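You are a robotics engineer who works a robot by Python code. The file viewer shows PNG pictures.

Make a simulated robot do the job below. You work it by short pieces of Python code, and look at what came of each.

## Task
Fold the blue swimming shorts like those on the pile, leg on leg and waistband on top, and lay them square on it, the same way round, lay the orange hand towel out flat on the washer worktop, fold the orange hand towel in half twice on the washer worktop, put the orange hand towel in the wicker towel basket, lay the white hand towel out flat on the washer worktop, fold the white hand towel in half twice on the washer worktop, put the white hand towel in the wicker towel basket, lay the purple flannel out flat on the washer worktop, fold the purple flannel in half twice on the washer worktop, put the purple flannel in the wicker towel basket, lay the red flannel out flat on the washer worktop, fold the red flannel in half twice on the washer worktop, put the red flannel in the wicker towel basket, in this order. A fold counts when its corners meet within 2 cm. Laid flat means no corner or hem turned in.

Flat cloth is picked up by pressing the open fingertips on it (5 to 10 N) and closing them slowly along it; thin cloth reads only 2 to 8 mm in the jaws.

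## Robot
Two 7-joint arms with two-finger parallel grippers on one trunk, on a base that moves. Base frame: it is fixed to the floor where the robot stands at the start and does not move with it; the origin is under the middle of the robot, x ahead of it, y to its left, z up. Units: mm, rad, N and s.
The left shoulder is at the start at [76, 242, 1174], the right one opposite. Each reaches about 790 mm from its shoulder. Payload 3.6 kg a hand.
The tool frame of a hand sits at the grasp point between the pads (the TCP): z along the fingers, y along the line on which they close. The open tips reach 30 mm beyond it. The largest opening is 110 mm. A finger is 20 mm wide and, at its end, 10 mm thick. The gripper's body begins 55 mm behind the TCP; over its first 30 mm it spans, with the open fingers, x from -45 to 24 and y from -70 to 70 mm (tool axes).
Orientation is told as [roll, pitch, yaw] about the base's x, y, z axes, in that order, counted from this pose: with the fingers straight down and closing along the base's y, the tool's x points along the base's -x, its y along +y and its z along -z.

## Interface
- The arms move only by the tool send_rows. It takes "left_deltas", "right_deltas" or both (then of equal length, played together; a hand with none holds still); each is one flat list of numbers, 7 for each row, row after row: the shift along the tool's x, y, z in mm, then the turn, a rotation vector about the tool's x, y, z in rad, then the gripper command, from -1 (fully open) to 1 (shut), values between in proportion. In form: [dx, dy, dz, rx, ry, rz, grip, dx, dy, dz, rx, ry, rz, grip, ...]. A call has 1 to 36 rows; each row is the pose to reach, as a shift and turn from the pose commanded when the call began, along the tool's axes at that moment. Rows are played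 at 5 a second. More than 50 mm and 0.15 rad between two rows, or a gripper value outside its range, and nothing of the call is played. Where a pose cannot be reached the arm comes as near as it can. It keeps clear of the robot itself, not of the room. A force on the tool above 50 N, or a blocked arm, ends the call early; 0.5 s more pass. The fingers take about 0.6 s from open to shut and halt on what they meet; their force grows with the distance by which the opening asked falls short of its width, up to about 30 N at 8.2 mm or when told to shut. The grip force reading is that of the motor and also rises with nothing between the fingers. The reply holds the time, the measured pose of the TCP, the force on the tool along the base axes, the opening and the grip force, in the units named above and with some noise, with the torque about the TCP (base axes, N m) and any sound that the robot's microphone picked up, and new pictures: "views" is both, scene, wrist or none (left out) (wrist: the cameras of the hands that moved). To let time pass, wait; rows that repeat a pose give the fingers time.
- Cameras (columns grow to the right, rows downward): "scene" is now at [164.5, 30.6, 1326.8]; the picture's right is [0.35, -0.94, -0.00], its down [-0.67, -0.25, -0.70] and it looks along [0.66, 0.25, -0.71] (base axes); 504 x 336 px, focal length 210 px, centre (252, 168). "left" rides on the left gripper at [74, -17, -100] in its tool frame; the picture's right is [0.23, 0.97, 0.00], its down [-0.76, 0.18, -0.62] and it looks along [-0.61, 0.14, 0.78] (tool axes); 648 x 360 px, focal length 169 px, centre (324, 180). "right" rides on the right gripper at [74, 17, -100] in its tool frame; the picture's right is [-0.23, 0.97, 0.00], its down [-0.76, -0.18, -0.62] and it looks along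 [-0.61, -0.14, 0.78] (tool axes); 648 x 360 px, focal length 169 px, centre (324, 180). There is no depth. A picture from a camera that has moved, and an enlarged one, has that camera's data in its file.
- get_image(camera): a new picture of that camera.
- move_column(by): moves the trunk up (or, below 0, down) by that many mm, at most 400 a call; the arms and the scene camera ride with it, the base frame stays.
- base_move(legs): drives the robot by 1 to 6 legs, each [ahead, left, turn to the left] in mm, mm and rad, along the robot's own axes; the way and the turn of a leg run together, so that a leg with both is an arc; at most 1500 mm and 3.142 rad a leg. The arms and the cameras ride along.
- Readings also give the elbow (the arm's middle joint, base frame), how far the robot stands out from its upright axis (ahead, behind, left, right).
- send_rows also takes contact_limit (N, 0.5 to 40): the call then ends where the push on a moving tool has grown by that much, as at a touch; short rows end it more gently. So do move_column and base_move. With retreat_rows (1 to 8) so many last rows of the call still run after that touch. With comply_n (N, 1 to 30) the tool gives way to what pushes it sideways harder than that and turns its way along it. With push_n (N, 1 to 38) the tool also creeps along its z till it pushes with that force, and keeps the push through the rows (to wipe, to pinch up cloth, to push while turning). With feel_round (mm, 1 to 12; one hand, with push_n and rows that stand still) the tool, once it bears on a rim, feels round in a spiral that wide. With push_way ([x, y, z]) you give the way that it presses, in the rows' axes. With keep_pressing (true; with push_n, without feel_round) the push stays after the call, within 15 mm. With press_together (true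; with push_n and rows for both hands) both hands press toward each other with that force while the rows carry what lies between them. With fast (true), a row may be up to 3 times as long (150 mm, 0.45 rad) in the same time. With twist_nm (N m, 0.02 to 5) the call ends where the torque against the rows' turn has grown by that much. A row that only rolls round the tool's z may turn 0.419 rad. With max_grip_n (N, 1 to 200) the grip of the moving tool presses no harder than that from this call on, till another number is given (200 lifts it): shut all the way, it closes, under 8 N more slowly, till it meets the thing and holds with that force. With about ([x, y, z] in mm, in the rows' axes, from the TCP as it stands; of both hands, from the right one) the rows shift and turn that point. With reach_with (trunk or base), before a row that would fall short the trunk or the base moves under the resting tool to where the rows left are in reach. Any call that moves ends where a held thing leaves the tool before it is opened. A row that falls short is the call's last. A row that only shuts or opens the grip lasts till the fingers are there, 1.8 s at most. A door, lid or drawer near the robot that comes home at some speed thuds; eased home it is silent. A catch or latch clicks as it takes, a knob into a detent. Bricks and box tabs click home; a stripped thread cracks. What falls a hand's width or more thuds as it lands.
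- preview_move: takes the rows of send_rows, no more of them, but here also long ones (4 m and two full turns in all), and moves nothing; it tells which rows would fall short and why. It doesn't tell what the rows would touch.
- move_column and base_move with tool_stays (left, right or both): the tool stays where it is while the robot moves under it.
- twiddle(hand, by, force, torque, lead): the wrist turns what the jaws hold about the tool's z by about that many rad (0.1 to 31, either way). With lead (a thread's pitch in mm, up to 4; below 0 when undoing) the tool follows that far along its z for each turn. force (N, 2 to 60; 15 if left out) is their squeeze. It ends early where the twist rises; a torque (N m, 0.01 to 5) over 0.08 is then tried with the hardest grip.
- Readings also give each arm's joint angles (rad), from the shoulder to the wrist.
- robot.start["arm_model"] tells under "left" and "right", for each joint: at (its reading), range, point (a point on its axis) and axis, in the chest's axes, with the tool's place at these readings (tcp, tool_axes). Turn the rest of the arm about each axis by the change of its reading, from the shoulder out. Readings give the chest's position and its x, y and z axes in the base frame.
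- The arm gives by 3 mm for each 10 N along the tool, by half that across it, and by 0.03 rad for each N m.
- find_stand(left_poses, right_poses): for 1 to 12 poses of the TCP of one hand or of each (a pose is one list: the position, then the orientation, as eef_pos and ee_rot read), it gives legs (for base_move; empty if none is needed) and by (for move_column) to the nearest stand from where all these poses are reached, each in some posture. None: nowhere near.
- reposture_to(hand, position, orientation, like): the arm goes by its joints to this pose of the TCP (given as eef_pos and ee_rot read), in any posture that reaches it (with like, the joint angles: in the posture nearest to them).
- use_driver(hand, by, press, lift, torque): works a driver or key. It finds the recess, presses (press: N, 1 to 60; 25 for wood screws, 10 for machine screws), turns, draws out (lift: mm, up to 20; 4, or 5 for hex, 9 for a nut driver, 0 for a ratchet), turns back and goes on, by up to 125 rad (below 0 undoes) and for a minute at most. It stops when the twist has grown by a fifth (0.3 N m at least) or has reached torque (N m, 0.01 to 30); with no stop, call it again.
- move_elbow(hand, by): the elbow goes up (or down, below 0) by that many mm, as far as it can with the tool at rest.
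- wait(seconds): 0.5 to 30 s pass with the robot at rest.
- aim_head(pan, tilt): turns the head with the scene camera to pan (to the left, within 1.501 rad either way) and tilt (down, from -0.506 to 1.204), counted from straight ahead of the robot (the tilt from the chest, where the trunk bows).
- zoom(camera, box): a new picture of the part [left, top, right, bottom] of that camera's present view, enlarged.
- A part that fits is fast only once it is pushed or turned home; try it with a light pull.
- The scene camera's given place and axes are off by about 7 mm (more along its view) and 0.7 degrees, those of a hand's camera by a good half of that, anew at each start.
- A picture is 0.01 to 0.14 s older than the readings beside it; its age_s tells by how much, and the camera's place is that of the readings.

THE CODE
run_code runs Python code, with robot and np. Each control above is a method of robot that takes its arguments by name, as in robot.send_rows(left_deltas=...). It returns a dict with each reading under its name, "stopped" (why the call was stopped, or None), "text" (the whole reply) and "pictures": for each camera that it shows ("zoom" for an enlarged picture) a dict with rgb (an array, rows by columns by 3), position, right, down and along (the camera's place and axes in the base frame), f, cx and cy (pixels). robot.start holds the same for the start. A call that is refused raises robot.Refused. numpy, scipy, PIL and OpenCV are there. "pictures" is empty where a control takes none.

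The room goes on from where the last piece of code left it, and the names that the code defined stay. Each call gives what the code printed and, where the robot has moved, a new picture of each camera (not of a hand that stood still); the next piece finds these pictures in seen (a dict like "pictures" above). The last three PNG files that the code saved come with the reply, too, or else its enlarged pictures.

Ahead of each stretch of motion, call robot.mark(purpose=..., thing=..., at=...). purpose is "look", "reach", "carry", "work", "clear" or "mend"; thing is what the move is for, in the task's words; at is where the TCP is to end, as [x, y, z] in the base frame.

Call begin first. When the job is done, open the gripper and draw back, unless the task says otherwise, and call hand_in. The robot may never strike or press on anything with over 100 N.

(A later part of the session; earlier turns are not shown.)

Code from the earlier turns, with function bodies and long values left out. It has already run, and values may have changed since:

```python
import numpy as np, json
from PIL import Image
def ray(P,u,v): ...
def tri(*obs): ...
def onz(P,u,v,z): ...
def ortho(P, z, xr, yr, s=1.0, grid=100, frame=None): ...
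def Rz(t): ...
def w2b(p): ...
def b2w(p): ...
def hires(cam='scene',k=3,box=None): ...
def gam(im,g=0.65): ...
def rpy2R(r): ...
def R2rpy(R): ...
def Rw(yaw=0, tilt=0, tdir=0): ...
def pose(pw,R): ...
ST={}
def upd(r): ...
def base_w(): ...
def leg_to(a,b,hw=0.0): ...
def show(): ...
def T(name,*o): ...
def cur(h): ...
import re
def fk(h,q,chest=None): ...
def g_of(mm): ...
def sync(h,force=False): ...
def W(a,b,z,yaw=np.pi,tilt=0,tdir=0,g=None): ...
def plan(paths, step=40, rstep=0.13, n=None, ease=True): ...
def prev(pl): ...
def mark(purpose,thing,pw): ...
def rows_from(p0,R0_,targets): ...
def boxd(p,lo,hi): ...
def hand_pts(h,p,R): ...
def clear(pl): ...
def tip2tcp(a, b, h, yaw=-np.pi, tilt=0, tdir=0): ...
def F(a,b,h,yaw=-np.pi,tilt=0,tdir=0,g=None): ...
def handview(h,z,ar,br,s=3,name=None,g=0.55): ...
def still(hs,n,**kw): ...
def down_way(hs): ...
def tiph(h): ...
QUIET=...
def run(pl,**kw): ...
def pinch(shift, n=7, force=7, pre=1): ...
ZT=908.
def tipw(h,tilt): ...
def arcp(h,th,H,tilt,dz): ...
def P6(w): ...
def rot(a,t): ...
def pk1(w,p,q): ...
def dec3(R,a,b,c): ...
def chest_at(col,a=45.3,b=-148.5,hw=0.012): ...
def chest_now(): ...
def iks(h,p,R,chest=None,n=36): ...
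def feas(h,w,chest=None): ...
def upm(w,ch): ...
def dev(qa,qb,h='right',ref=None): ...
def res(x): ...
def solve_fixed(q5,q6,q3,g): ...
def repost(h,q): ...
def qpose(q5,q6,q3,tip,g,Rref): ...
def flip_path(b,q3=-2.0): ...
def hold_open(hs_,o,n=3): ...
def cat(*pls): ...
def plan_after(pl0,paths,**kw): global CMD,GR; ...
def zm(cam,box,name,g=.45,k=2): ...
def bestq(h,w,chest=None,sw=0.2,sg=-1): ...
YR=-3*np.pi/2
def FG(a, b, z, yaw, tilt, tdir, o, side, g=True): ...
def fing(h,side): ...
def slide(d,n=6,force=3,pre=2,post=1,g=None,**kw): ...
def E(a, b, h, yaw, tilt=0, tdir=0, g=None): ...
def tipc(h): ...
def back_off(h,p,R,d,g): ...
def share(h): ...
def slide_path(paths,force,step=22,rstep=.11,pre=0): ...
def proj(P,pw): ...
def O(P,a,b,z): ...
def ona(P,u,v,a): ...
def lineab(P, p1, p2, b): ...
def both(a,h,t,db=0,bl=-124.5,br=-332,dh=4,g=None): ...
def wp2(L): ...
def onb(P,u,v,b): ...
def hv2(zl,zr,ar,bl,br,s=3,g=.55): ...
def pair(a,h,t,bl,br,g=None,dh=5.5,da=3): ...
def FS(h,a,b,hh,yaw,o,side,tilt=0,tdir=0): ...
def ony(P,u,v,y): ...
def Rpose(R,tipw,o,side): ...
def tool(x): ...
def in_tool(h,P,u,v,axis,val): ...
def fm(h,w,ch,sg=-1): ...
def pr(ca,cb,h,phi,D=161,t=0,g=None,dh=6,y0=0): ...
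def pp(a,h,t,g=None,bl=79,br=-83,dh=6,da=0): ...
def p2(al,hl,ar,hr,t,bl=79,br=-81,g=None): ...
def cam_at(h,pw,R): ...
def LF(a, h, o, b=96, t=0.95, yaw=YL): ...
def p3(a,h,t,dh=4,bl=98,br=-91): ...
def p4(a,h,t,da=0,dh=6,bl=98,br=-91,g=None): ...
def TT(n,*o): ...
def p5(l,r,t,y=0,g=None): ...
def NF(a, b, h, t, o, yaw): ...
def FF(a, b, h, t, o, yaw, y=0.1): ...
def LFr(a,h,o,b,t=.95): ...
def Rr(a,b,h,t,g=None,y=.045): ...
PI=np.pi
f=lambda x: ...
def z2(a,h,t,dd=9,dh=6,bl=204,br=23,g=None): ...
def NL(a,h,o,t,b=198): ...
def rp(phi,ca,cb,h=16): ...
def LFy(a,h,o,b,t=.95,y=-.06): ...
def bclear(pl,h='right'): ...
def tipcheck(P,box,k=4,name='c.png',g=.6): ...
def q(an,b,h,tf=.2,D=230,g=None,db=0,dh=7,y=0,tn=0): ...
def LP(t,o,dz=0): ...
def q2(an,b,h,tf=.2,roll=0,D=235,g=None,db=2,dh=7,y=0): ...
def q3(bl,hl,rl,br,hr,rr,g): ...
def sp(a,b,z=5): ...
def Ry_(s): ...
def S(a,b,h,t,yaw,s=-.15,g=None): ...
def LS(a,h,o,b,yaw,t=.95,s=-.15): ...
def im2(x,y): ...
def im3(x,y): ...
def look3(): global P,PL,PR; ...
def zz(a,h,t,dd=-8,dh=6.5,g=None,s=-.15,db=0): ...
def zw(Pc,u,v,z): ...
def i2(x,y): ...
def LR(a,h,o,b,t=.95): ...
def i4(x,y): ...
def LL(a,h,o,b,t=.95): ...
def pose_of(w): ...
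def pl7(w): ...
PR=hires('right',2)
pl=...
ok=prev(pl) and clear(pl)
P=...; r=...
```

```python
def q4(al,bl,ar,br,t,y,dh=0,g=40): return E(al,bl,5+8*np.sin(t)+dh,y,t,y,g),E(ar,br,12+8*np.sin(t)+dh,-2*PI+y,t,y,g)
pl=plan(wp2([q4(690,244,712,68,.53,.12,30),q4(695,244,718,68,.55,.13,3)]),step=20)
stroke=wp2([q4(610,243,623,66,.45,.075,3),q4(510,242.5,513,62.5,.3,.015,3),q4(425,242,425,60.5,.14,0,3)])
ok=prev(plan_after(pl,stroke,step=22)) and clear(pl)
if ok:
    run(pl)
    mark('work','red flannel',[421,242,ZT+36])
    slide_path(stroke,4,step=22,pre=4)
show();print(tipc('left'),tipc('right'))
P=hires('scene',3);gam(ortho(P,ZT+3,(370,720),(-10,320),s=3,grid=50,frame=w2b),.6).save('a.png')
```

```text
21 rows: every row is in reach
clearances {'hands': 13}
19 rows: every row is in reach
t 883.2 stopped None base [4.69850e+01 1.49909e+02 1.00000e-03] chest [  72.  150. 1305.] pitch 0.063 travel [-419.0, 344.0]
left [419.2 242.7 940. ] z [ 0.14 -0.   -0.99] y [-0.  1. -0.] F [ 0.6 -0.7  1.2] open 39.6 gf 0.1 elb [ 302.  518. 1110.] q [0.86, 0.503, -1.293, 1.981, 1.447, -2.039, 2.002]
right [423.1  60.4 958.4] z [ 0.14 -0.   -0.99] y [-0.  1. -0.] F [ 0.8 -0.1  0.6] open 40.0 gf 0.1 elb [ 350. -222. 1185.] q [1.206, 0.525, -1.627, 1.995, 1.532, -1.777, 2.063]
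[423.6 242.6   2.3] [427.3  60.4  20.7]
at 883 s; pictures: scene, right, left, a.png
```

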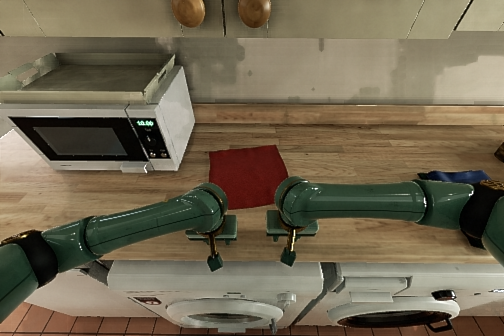

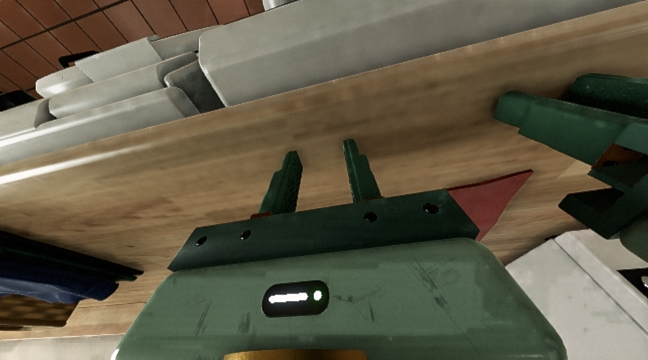

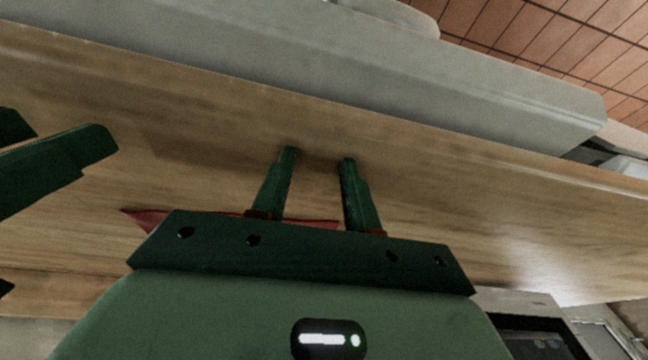

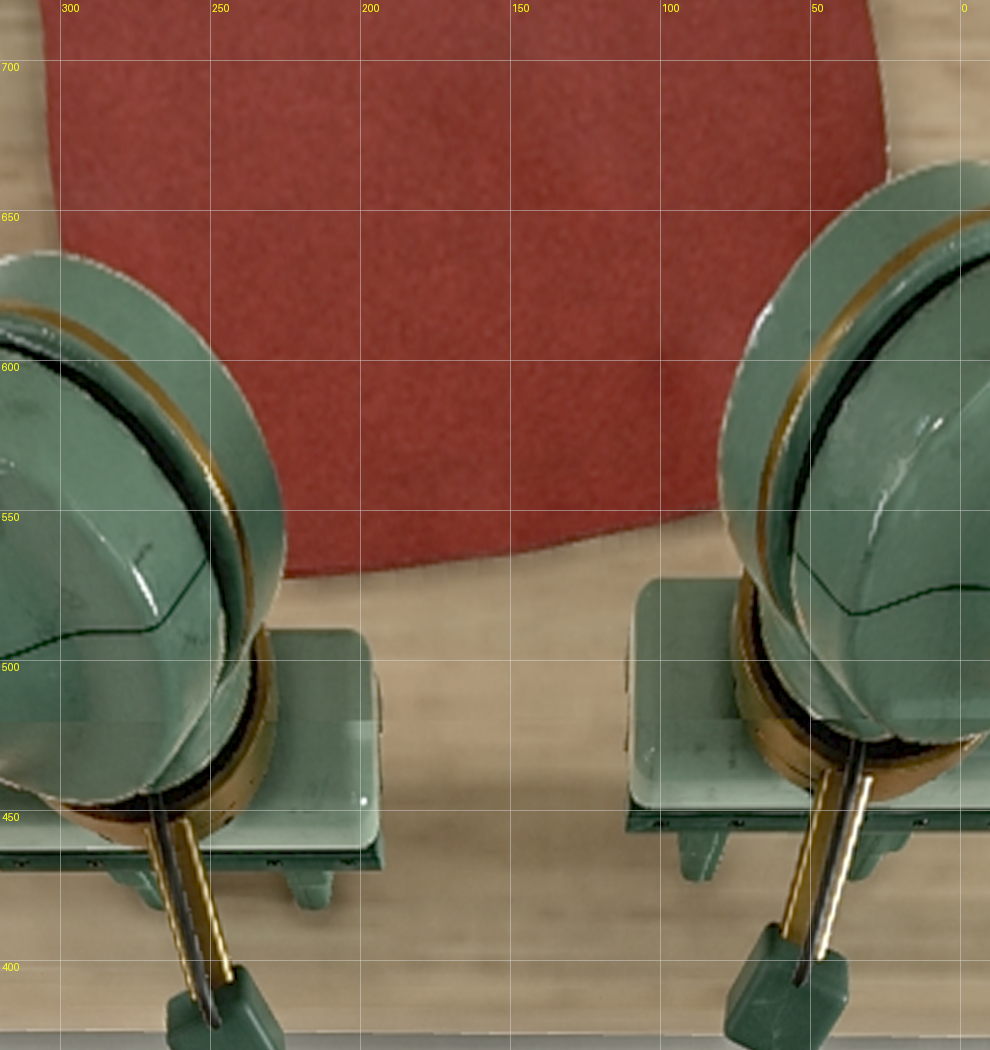

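```python
gam(ortho(P,ZT+3,(480,870),(-20,360),s=3,grid=50,frame=w2b),.6).save('a.png')
print('NL from right cam',zw(seen['right'],533,170,10),' NR from left cam',zw(seen['left'],121,210,4),'NL left cam',zw(seen['left'],339,221,4))
```

```text
NL from right cam [513.4 276.5  10. ]  NR from left cam [ 5.805e+02 -1.000e-01  4.000e+00] NL left cam [524.8 285.6   4. ]
at 883 s; pictures: a.png
```

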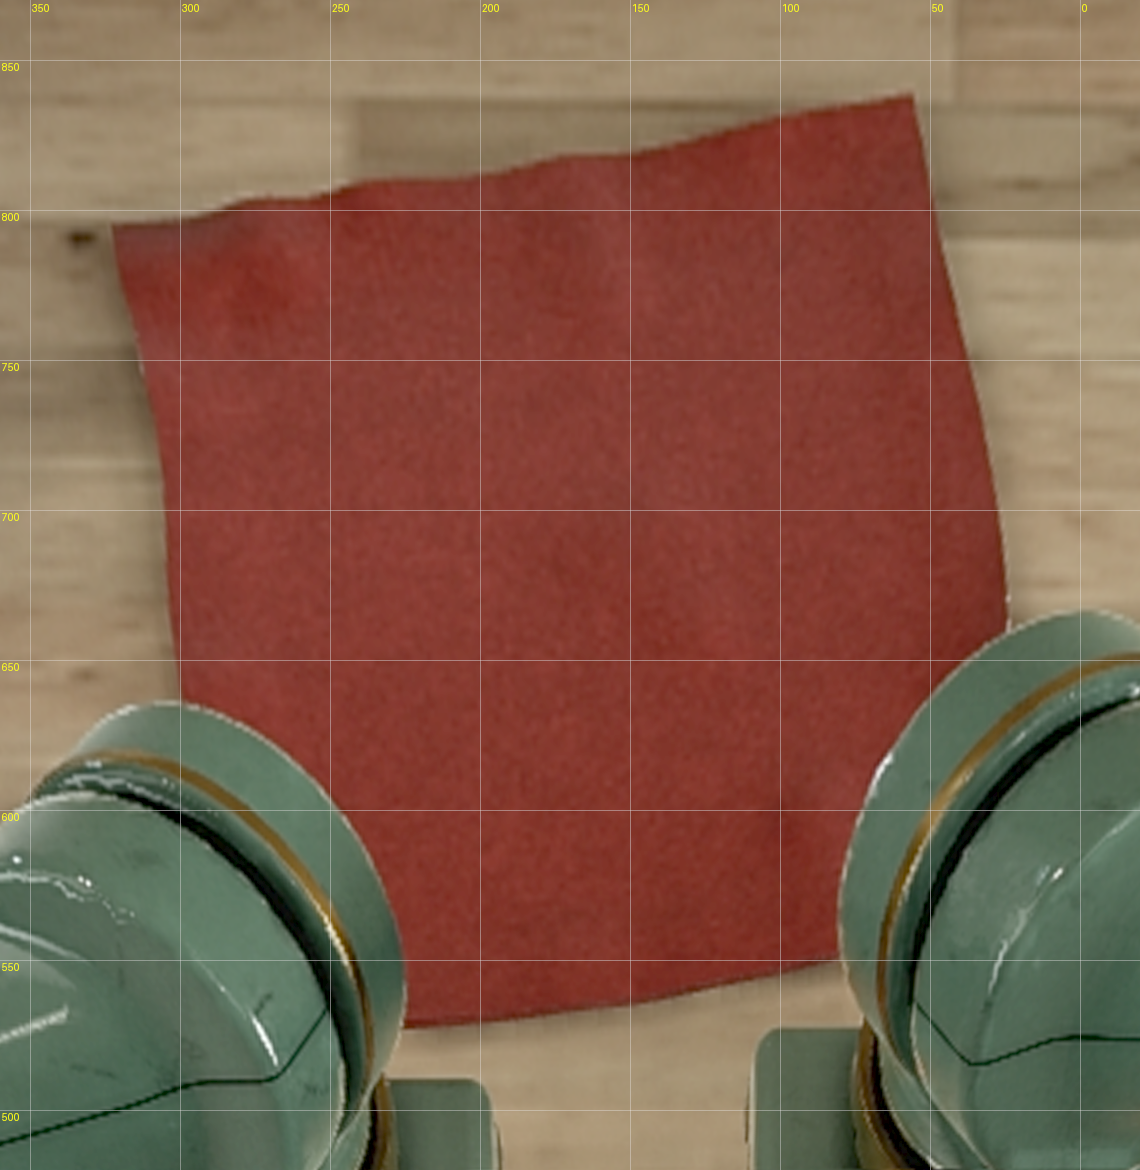

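```python
mark('mend','red flannel',[424,217,ZT+36])
pl=plan(wp2([q4(440,242.5,445,60,.14,.01,24),q4(545,243,575,58,.16,.13,28),q4(558,243,592,57,.16,.15,3)]),step=34)
stroke=wp2([q4(500,231,515,45,.16,.07,2),q4(430,217,430,30,.16,0,2)])
ok=prev(plan_after(pl,stroke,step=14)) and clear(pl)
if ok:
    run(pl)
    slide_path(stroke,5,step=13,pre=5)
show();print(tipc('left'),tipc('right'))
P=hires('scene',3);gam(ortho(P,ZT+3,(370,720),(-30,310),s=3,grid=50,frame=w2b),.6).save('a.png')
```

```text
22 rows: every row is in reach
clearances {'hands': 19}
20 rows: every row is in reach
t 889.6 stopped None base [4.69850e+01 1.49909e+02 1.00000e-03] chest [  72.  150. 1305.] pitch 0.063 travel [-419.0, 344.0]
left [426.3 217.  943.4] z [ 0.16  0.   -0.99] y [-0.  1.  0.] F [ 2.4 -0.4  5.4] open 39.7 gf 0.0 elb [ 316.  494. 1112.] q [0.902, 0.422, -1.328, 1.922, 1.454, -2.051, 2.046]
right [426.1  29.9 948.7] z [ 0.16 -0.   -0.99] y [0. 1. 0.] F [1.8 0.6 4.4] open 40.0 gf 0.1 elb [ 333. -249. 1179.] q [1.154, 0.623, -1.6, 2.03, 1.457, -1.745, 1.995]
[431.  217.    5.8] [430.9  29.9  11.1]
at 890 s; pictures: scene, right, left, a.png
```

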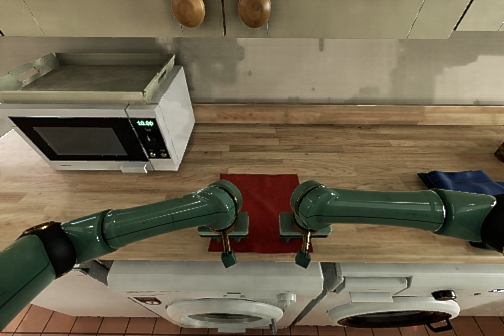

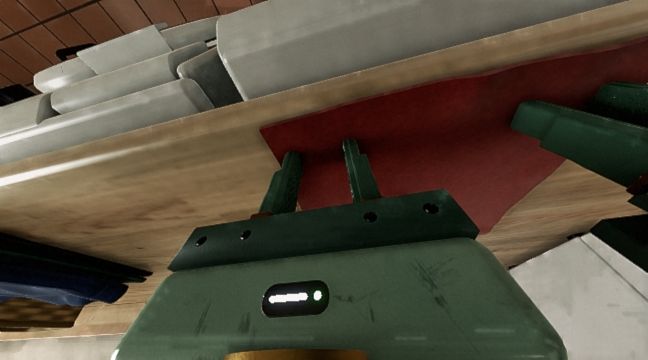

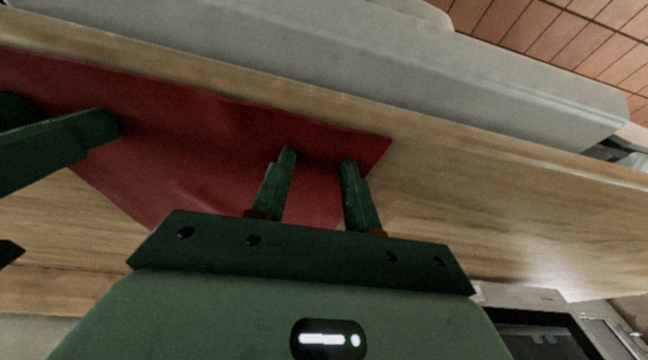

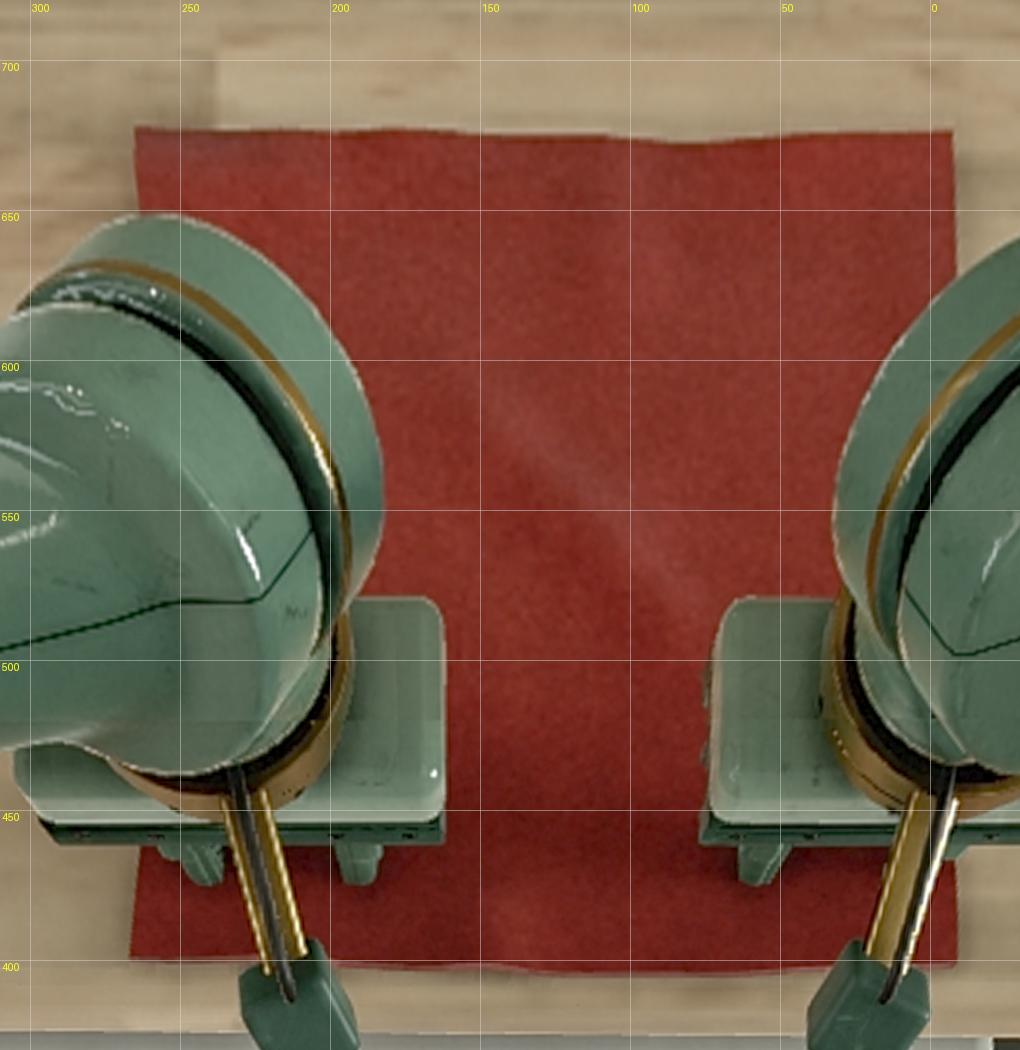

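```python
mark('reach','red flannel',[420,130,ZT+36])
O_=62
pl=plan({'left':[E(430,217,32,0,.13,0,44),E(424,200,48,0,.08,0,54),E(420,140,34,0,.02,0,O_),E(420,130,9,0,0,0,O_)],
         'right':[E(445,30,40,-2*PI,.16,0,44),E(570,50,58,-2*PI,.2,0,54),E(645,114,42,-2*PI,.22,0,O_),E(652,125.5,17,-2*PI,.22,0,O_)]},step=32)
if prev(pl) and clear(pl): run(pl)
show();print(tipc('left'),tipc('right'))
P=hires('scene',3);gam(ortho(P,ZT+3,(370,720),(-30,310),s=3,grid=50,frame=w2b),.6).save('a.png')
PL=hires('left',2);gam(PL['rgb'],.55).save('b.png')
PR=hires('right',2);gam(PR['rgb'],.55).save('c.png')
```

```text
11 rows: every row is in reach
clearances {'hands': 21}
t 892.6 stopped None base [4.69850e+01 1.49909e+02 1.00000e-03] chest [  72.  150. 1305.] pitch 0.063 travel [-419.0, 344.0]
left [418.8 129.3 944.2] z [ 0.    0.01 -1.  ] y [0.   1.   0.01] F [0.1 0.2 0.7] open 59.7 gf 0.1 elb [ 342.  407. 1118.] q [0.977, 0.14, -1.367, 1.639, 1.637, -2.096, 2.1]
right [645.1 124.2 952. ] z [ 0.21 -0.   -0.98] y [0. 1. 0.] F [ 0.5 -0.3  0.7] open 62.0 gf 0.1 elb [ 383.  -55. 1196.] q [1.265, -0.024, -1.424, 0.747, 1.48, -1.491, 1.251]
[418.8 129.5   6.2] [651.5 124.2  14.7]
at 893 s; pictures: scene, right, left, a.png, b.png, c.png
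```

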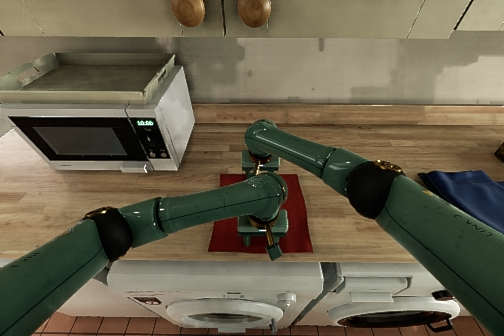

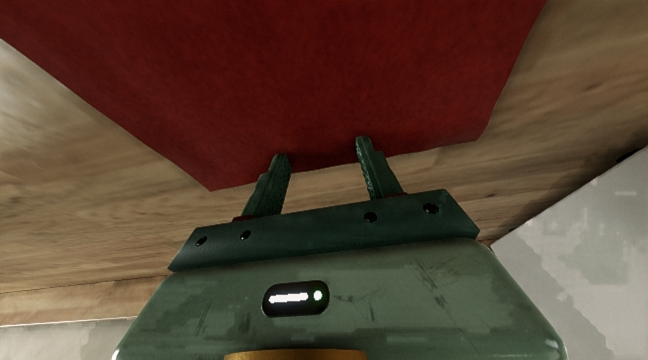

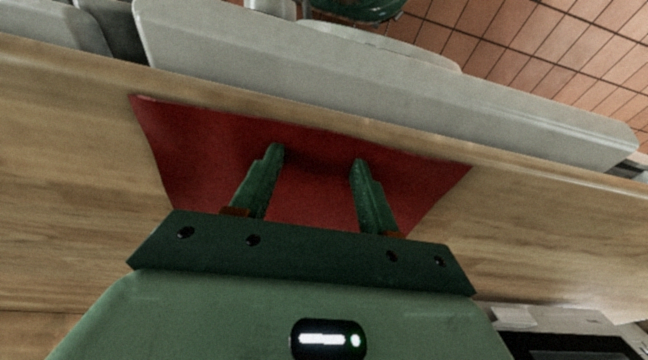

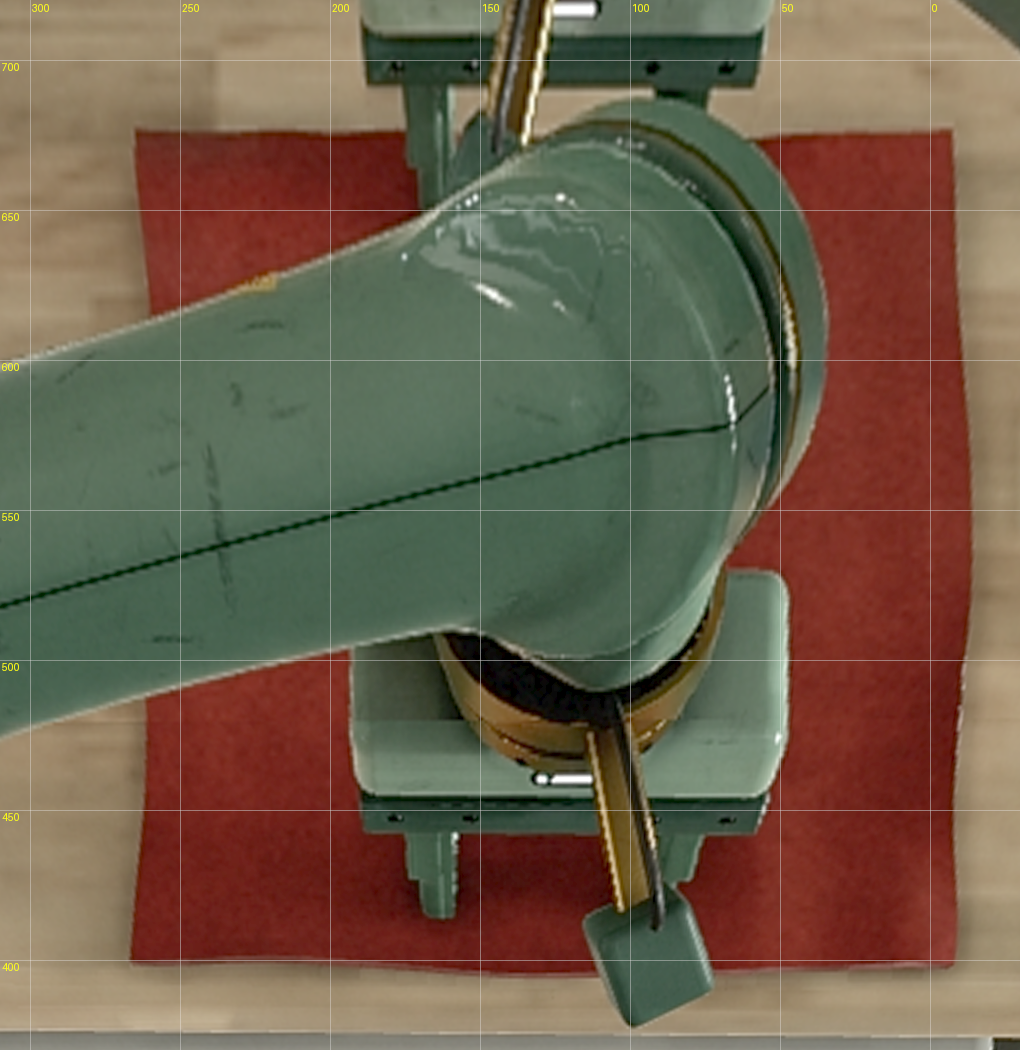

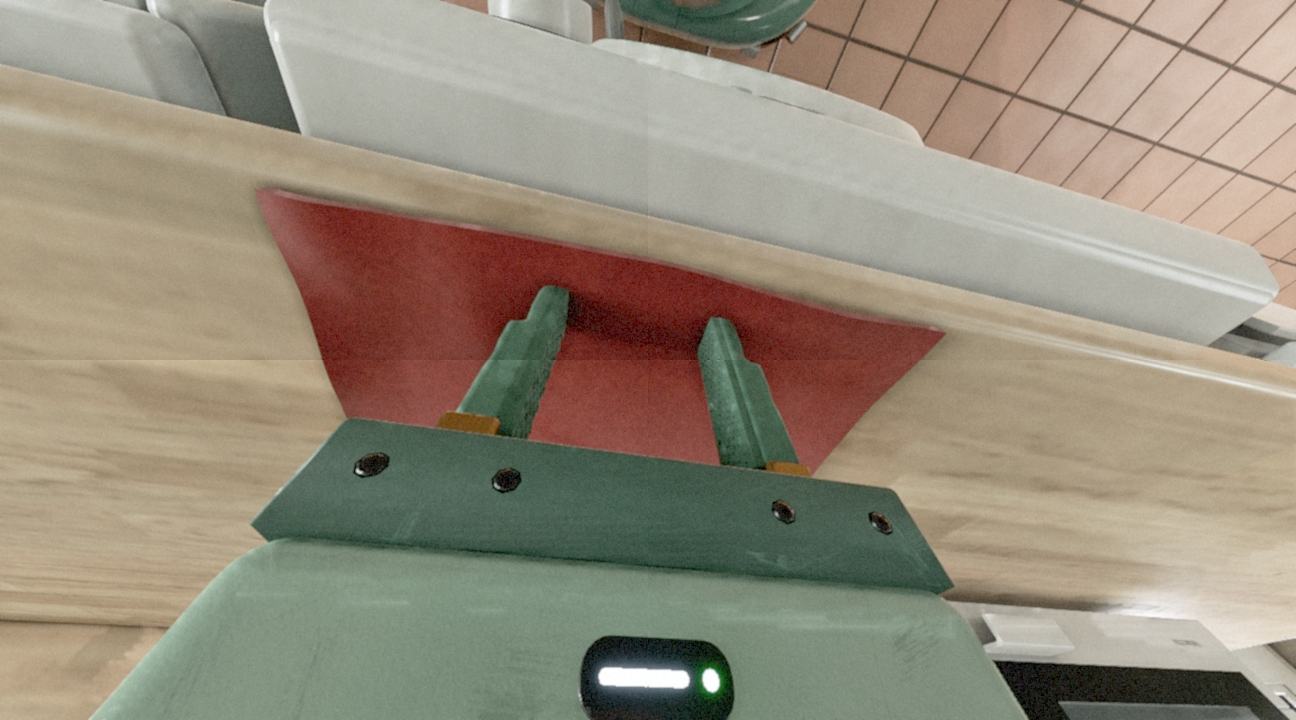

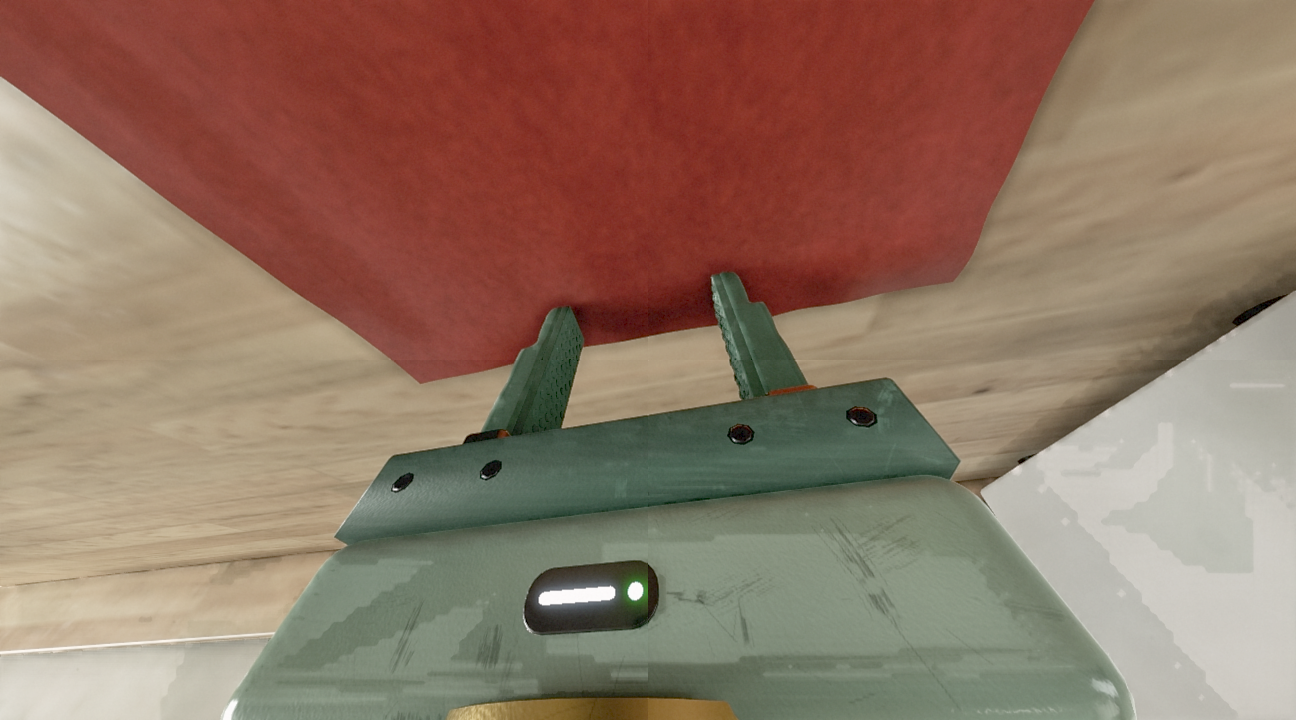

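```python
t0={h:b2w(ST[h+'_ft_torque']) for h in('left','right')}
run(still(['left','right'],5),push_n=7,push_way=down_way(['left','right']))
for h in('left','right'):
    print(h,'F',b2w(ST[h+'_ft_force']).round(1),'T',(b2w(ST[h+'_ft_torque'])-t0[h]).round(3),f(fing(h,1)),f(fing(h,-1)))
```

```text
left F [0.2 0.6 6.3] T [ 0.028  0.023 -0.01 ] [418.  159.4   4.7] [417.9  99.6   4.5]
right F [ 0.5 -1.3  5.9] T [-0.048  0.015 -0.02 ] [651.4 155.8  11.9] [651.3  93.8  11.9]
at 894 s; pictures: scene
```

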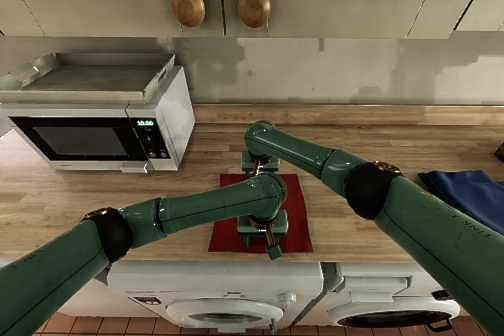

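```python
pinch({'left':(0,0),'right':(0,0)},n=7,force=7.5,pre=1)
show();print(tipc('left'),tipc('right'))
P=hires('scene',3);gam(ortho(P,ZT+3,(370,720),(-30,310),s=3,grid=50,frame=w2b),.6).save('a.png')
PL=hires('left',2);gam(PL['rgb'],.55).save('b.png')
PR=hires('right',2);gam(PR['rgb'],.55).save('c.png')
```

```text
t 900.7 stopped None base [4.69850e+01 1.49909e+02 1.00000e-03] chest [  71.  150. 1305.] pitch 0.062 travel [-419.0, 344.0]
left [418.3 129.8 942.6] z [ 0.  0. -1.] y [0. 1. 0.] F [2.4 0.5 7.7] open 4.5 gf 30.2 elb [ 341.  408. 1117.] q [0.974, 0.141, -1.367, 1.639, 1.627, -2.084, 2.093]
right [644.2 125.3 949. ] z [ 0.22  0.   -0.98] y [-0.  1.  0.] F [-1.3 -0.5  7.1] open 5.0 gf 29.9 elb [ 383.  -53. 1194.] q [1.258, -0.03, -1.421, 0.742, 1.47, -1.482, 1.244]
[418.4 129.8   4.6] [650.6 125.3  11.7]
at 901 s; pictures: scene, right, left, a.png, b.png, c.png
```

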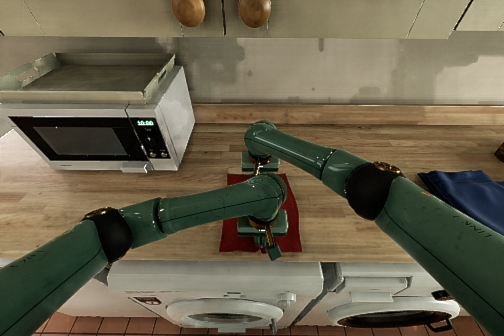

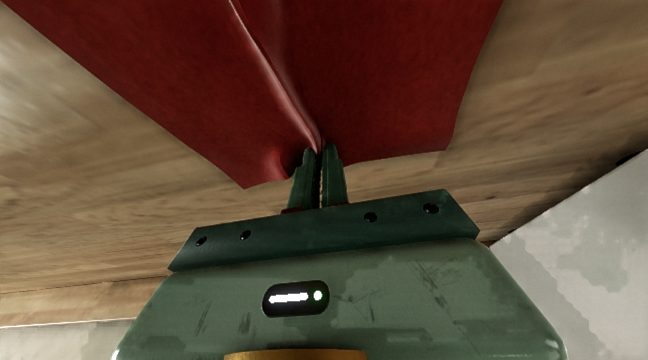

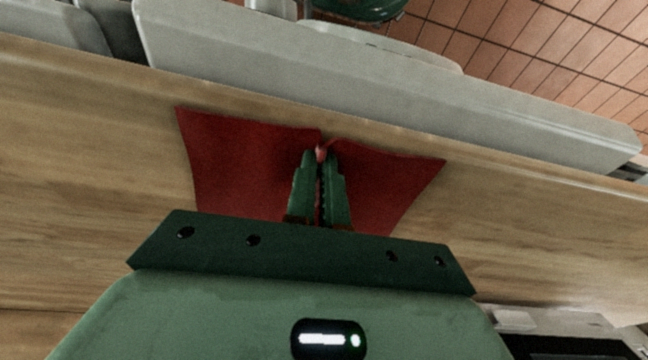

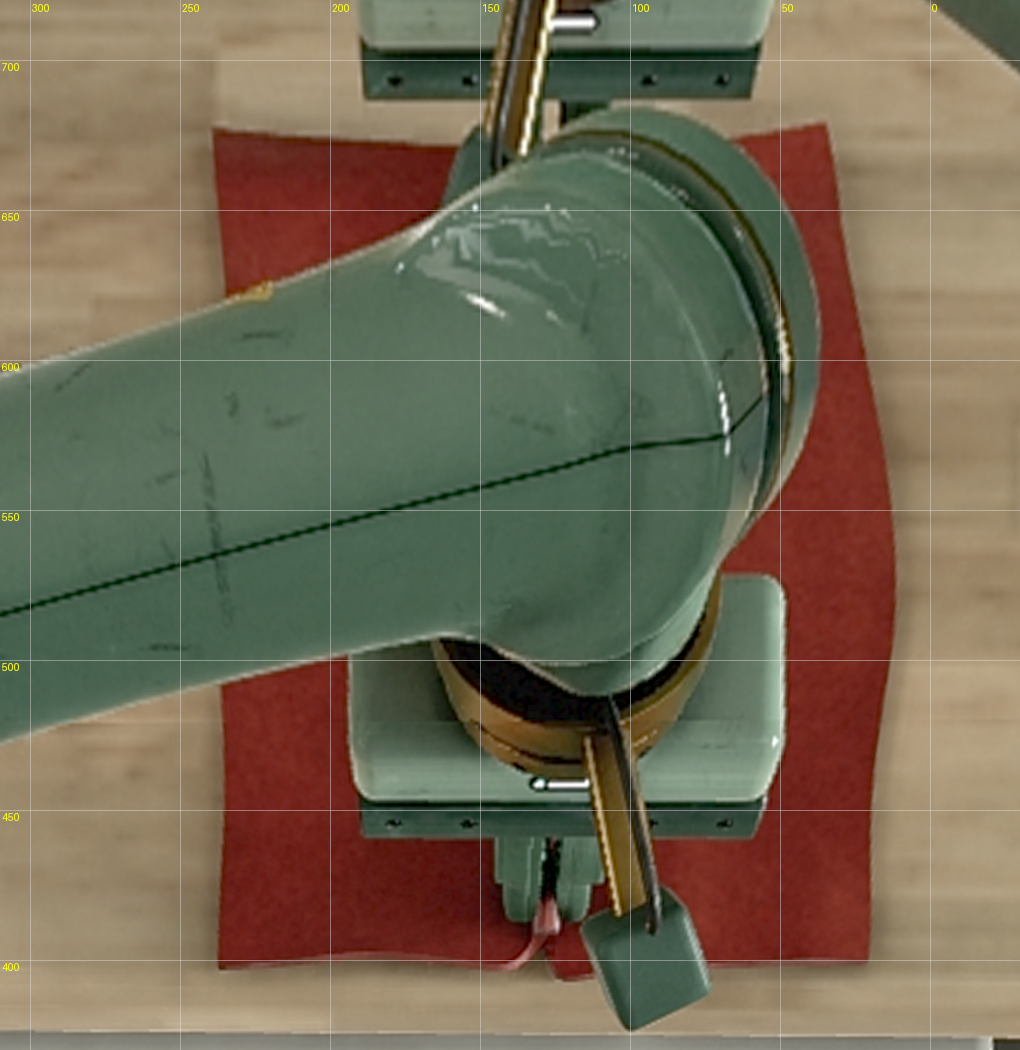

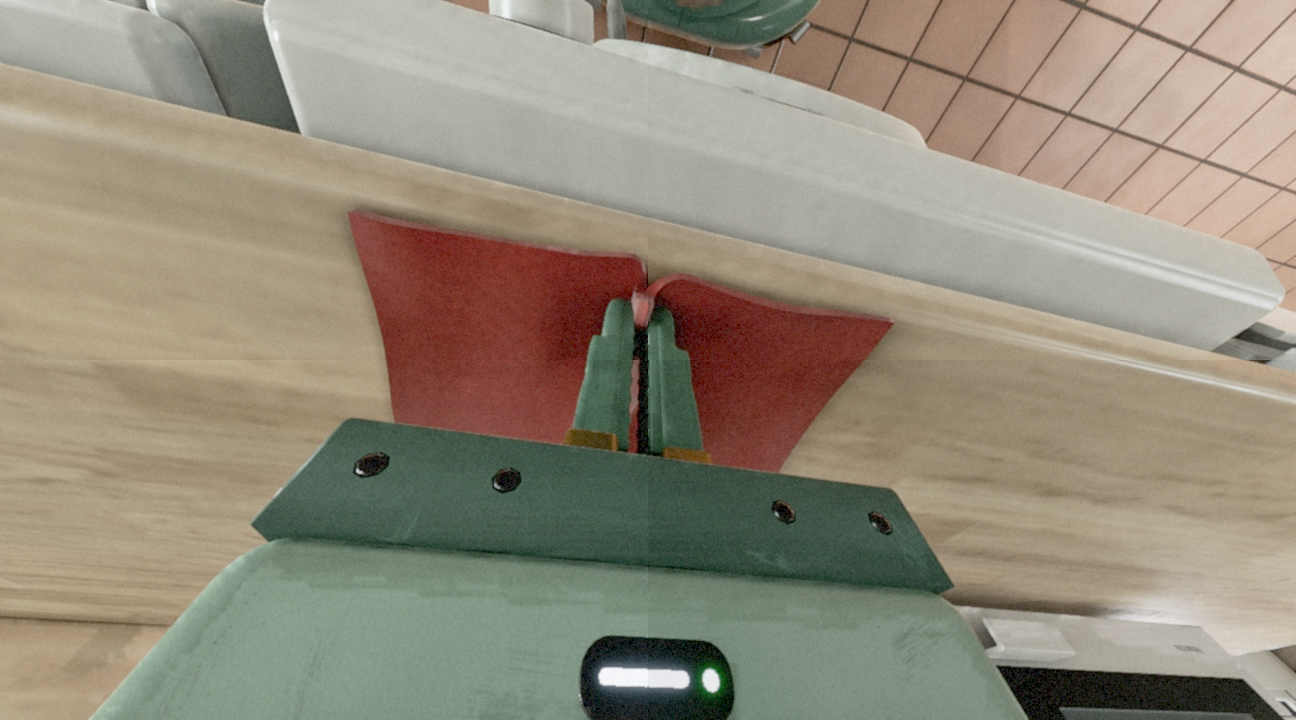

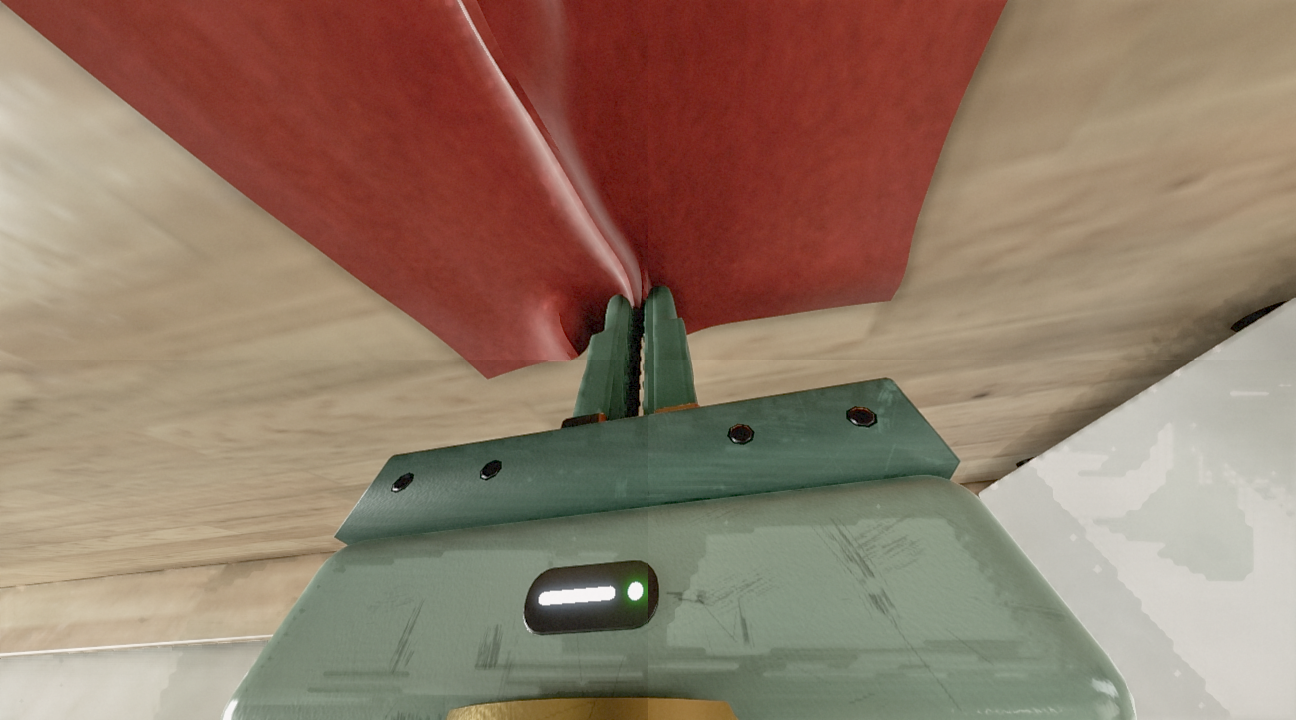

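```python
mark('work','red flannel',[373,40,ZT+47])
def q5(an,b,h,tf=.2,roll=0,g=None,D=233.5): return q2(an,b,h,tf,roll,D=D,g=g,db=-4.5)
up=[q5(418,131,40,.22,D=232.5),q5(397,162,108,.23),q5(373,204,155,.25)]
dn=[q5(373,184,146,.25,.04),q5(373,152,126,.23,.14),q5(373,99,79,.2,.3),q5(373,44,19,.2,.42)]
pl=plan(wp2(up),step=35)
if prev(plan_after(pl,wp2(dn),step=22)) and clear(pl): run(pl)
show();print(tipc('left'),tipc('right'))
P=hires('scene',3);gam(P['rgb'][300:900,450:1100],.55).resize((1300,1200),Image.BICUBIC).save('a.png')
PL=hires('left',2);gam(PL['rgb'][100:500,400:900],.55).resize((1250,1000),Image.BICUBIC).save('b.png')
PR=hires('right',2);gam(PR['rgb'],.55).save('c.png')
```

```text
19 rows: left hand would fall short: row 19 (row 19: joint 2 at its end (1 is at the shoulder); short by 3.0 mm and 0.0 rad; the last pose is in reach with the trunk moved by -350.0 mm; with reach_with the robot looks for a place from which the rows are in reach)
t 900.7 stopped None base [4.69850e+01 1.49909e+02 1.00000e-03] chest [  71.  150. 1305.] pitch 0.062 travel [-419.0, 344.0]
left [418.3 129.8 942.6] z [ 0.  0. -1.] y [0. 1. 0.] F [2.4 0.5 7.7] open 4.5 gf 30.2 elb [ 341.  408. 1117.] q [0.974, 0.141, -1.367, 1.639, 1.627, -2.084, 2.093]
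right [644.2 125.3 949. ] z [ 0.22  0.   -0.98] y [-0.  1.  0.] F [-1.3 -0.5  7.1] open 5.0 gf 29.9 elb [ 383.  -53. 1194.] q [1.258, -0.03, -1.421, 0.742, 1.47, -1.482, 1.244]
[418.4 129.8   4.6] [650.6 125.3  11.7]
at 901 s; pictures: scene, a.png, b.png, c.png
```

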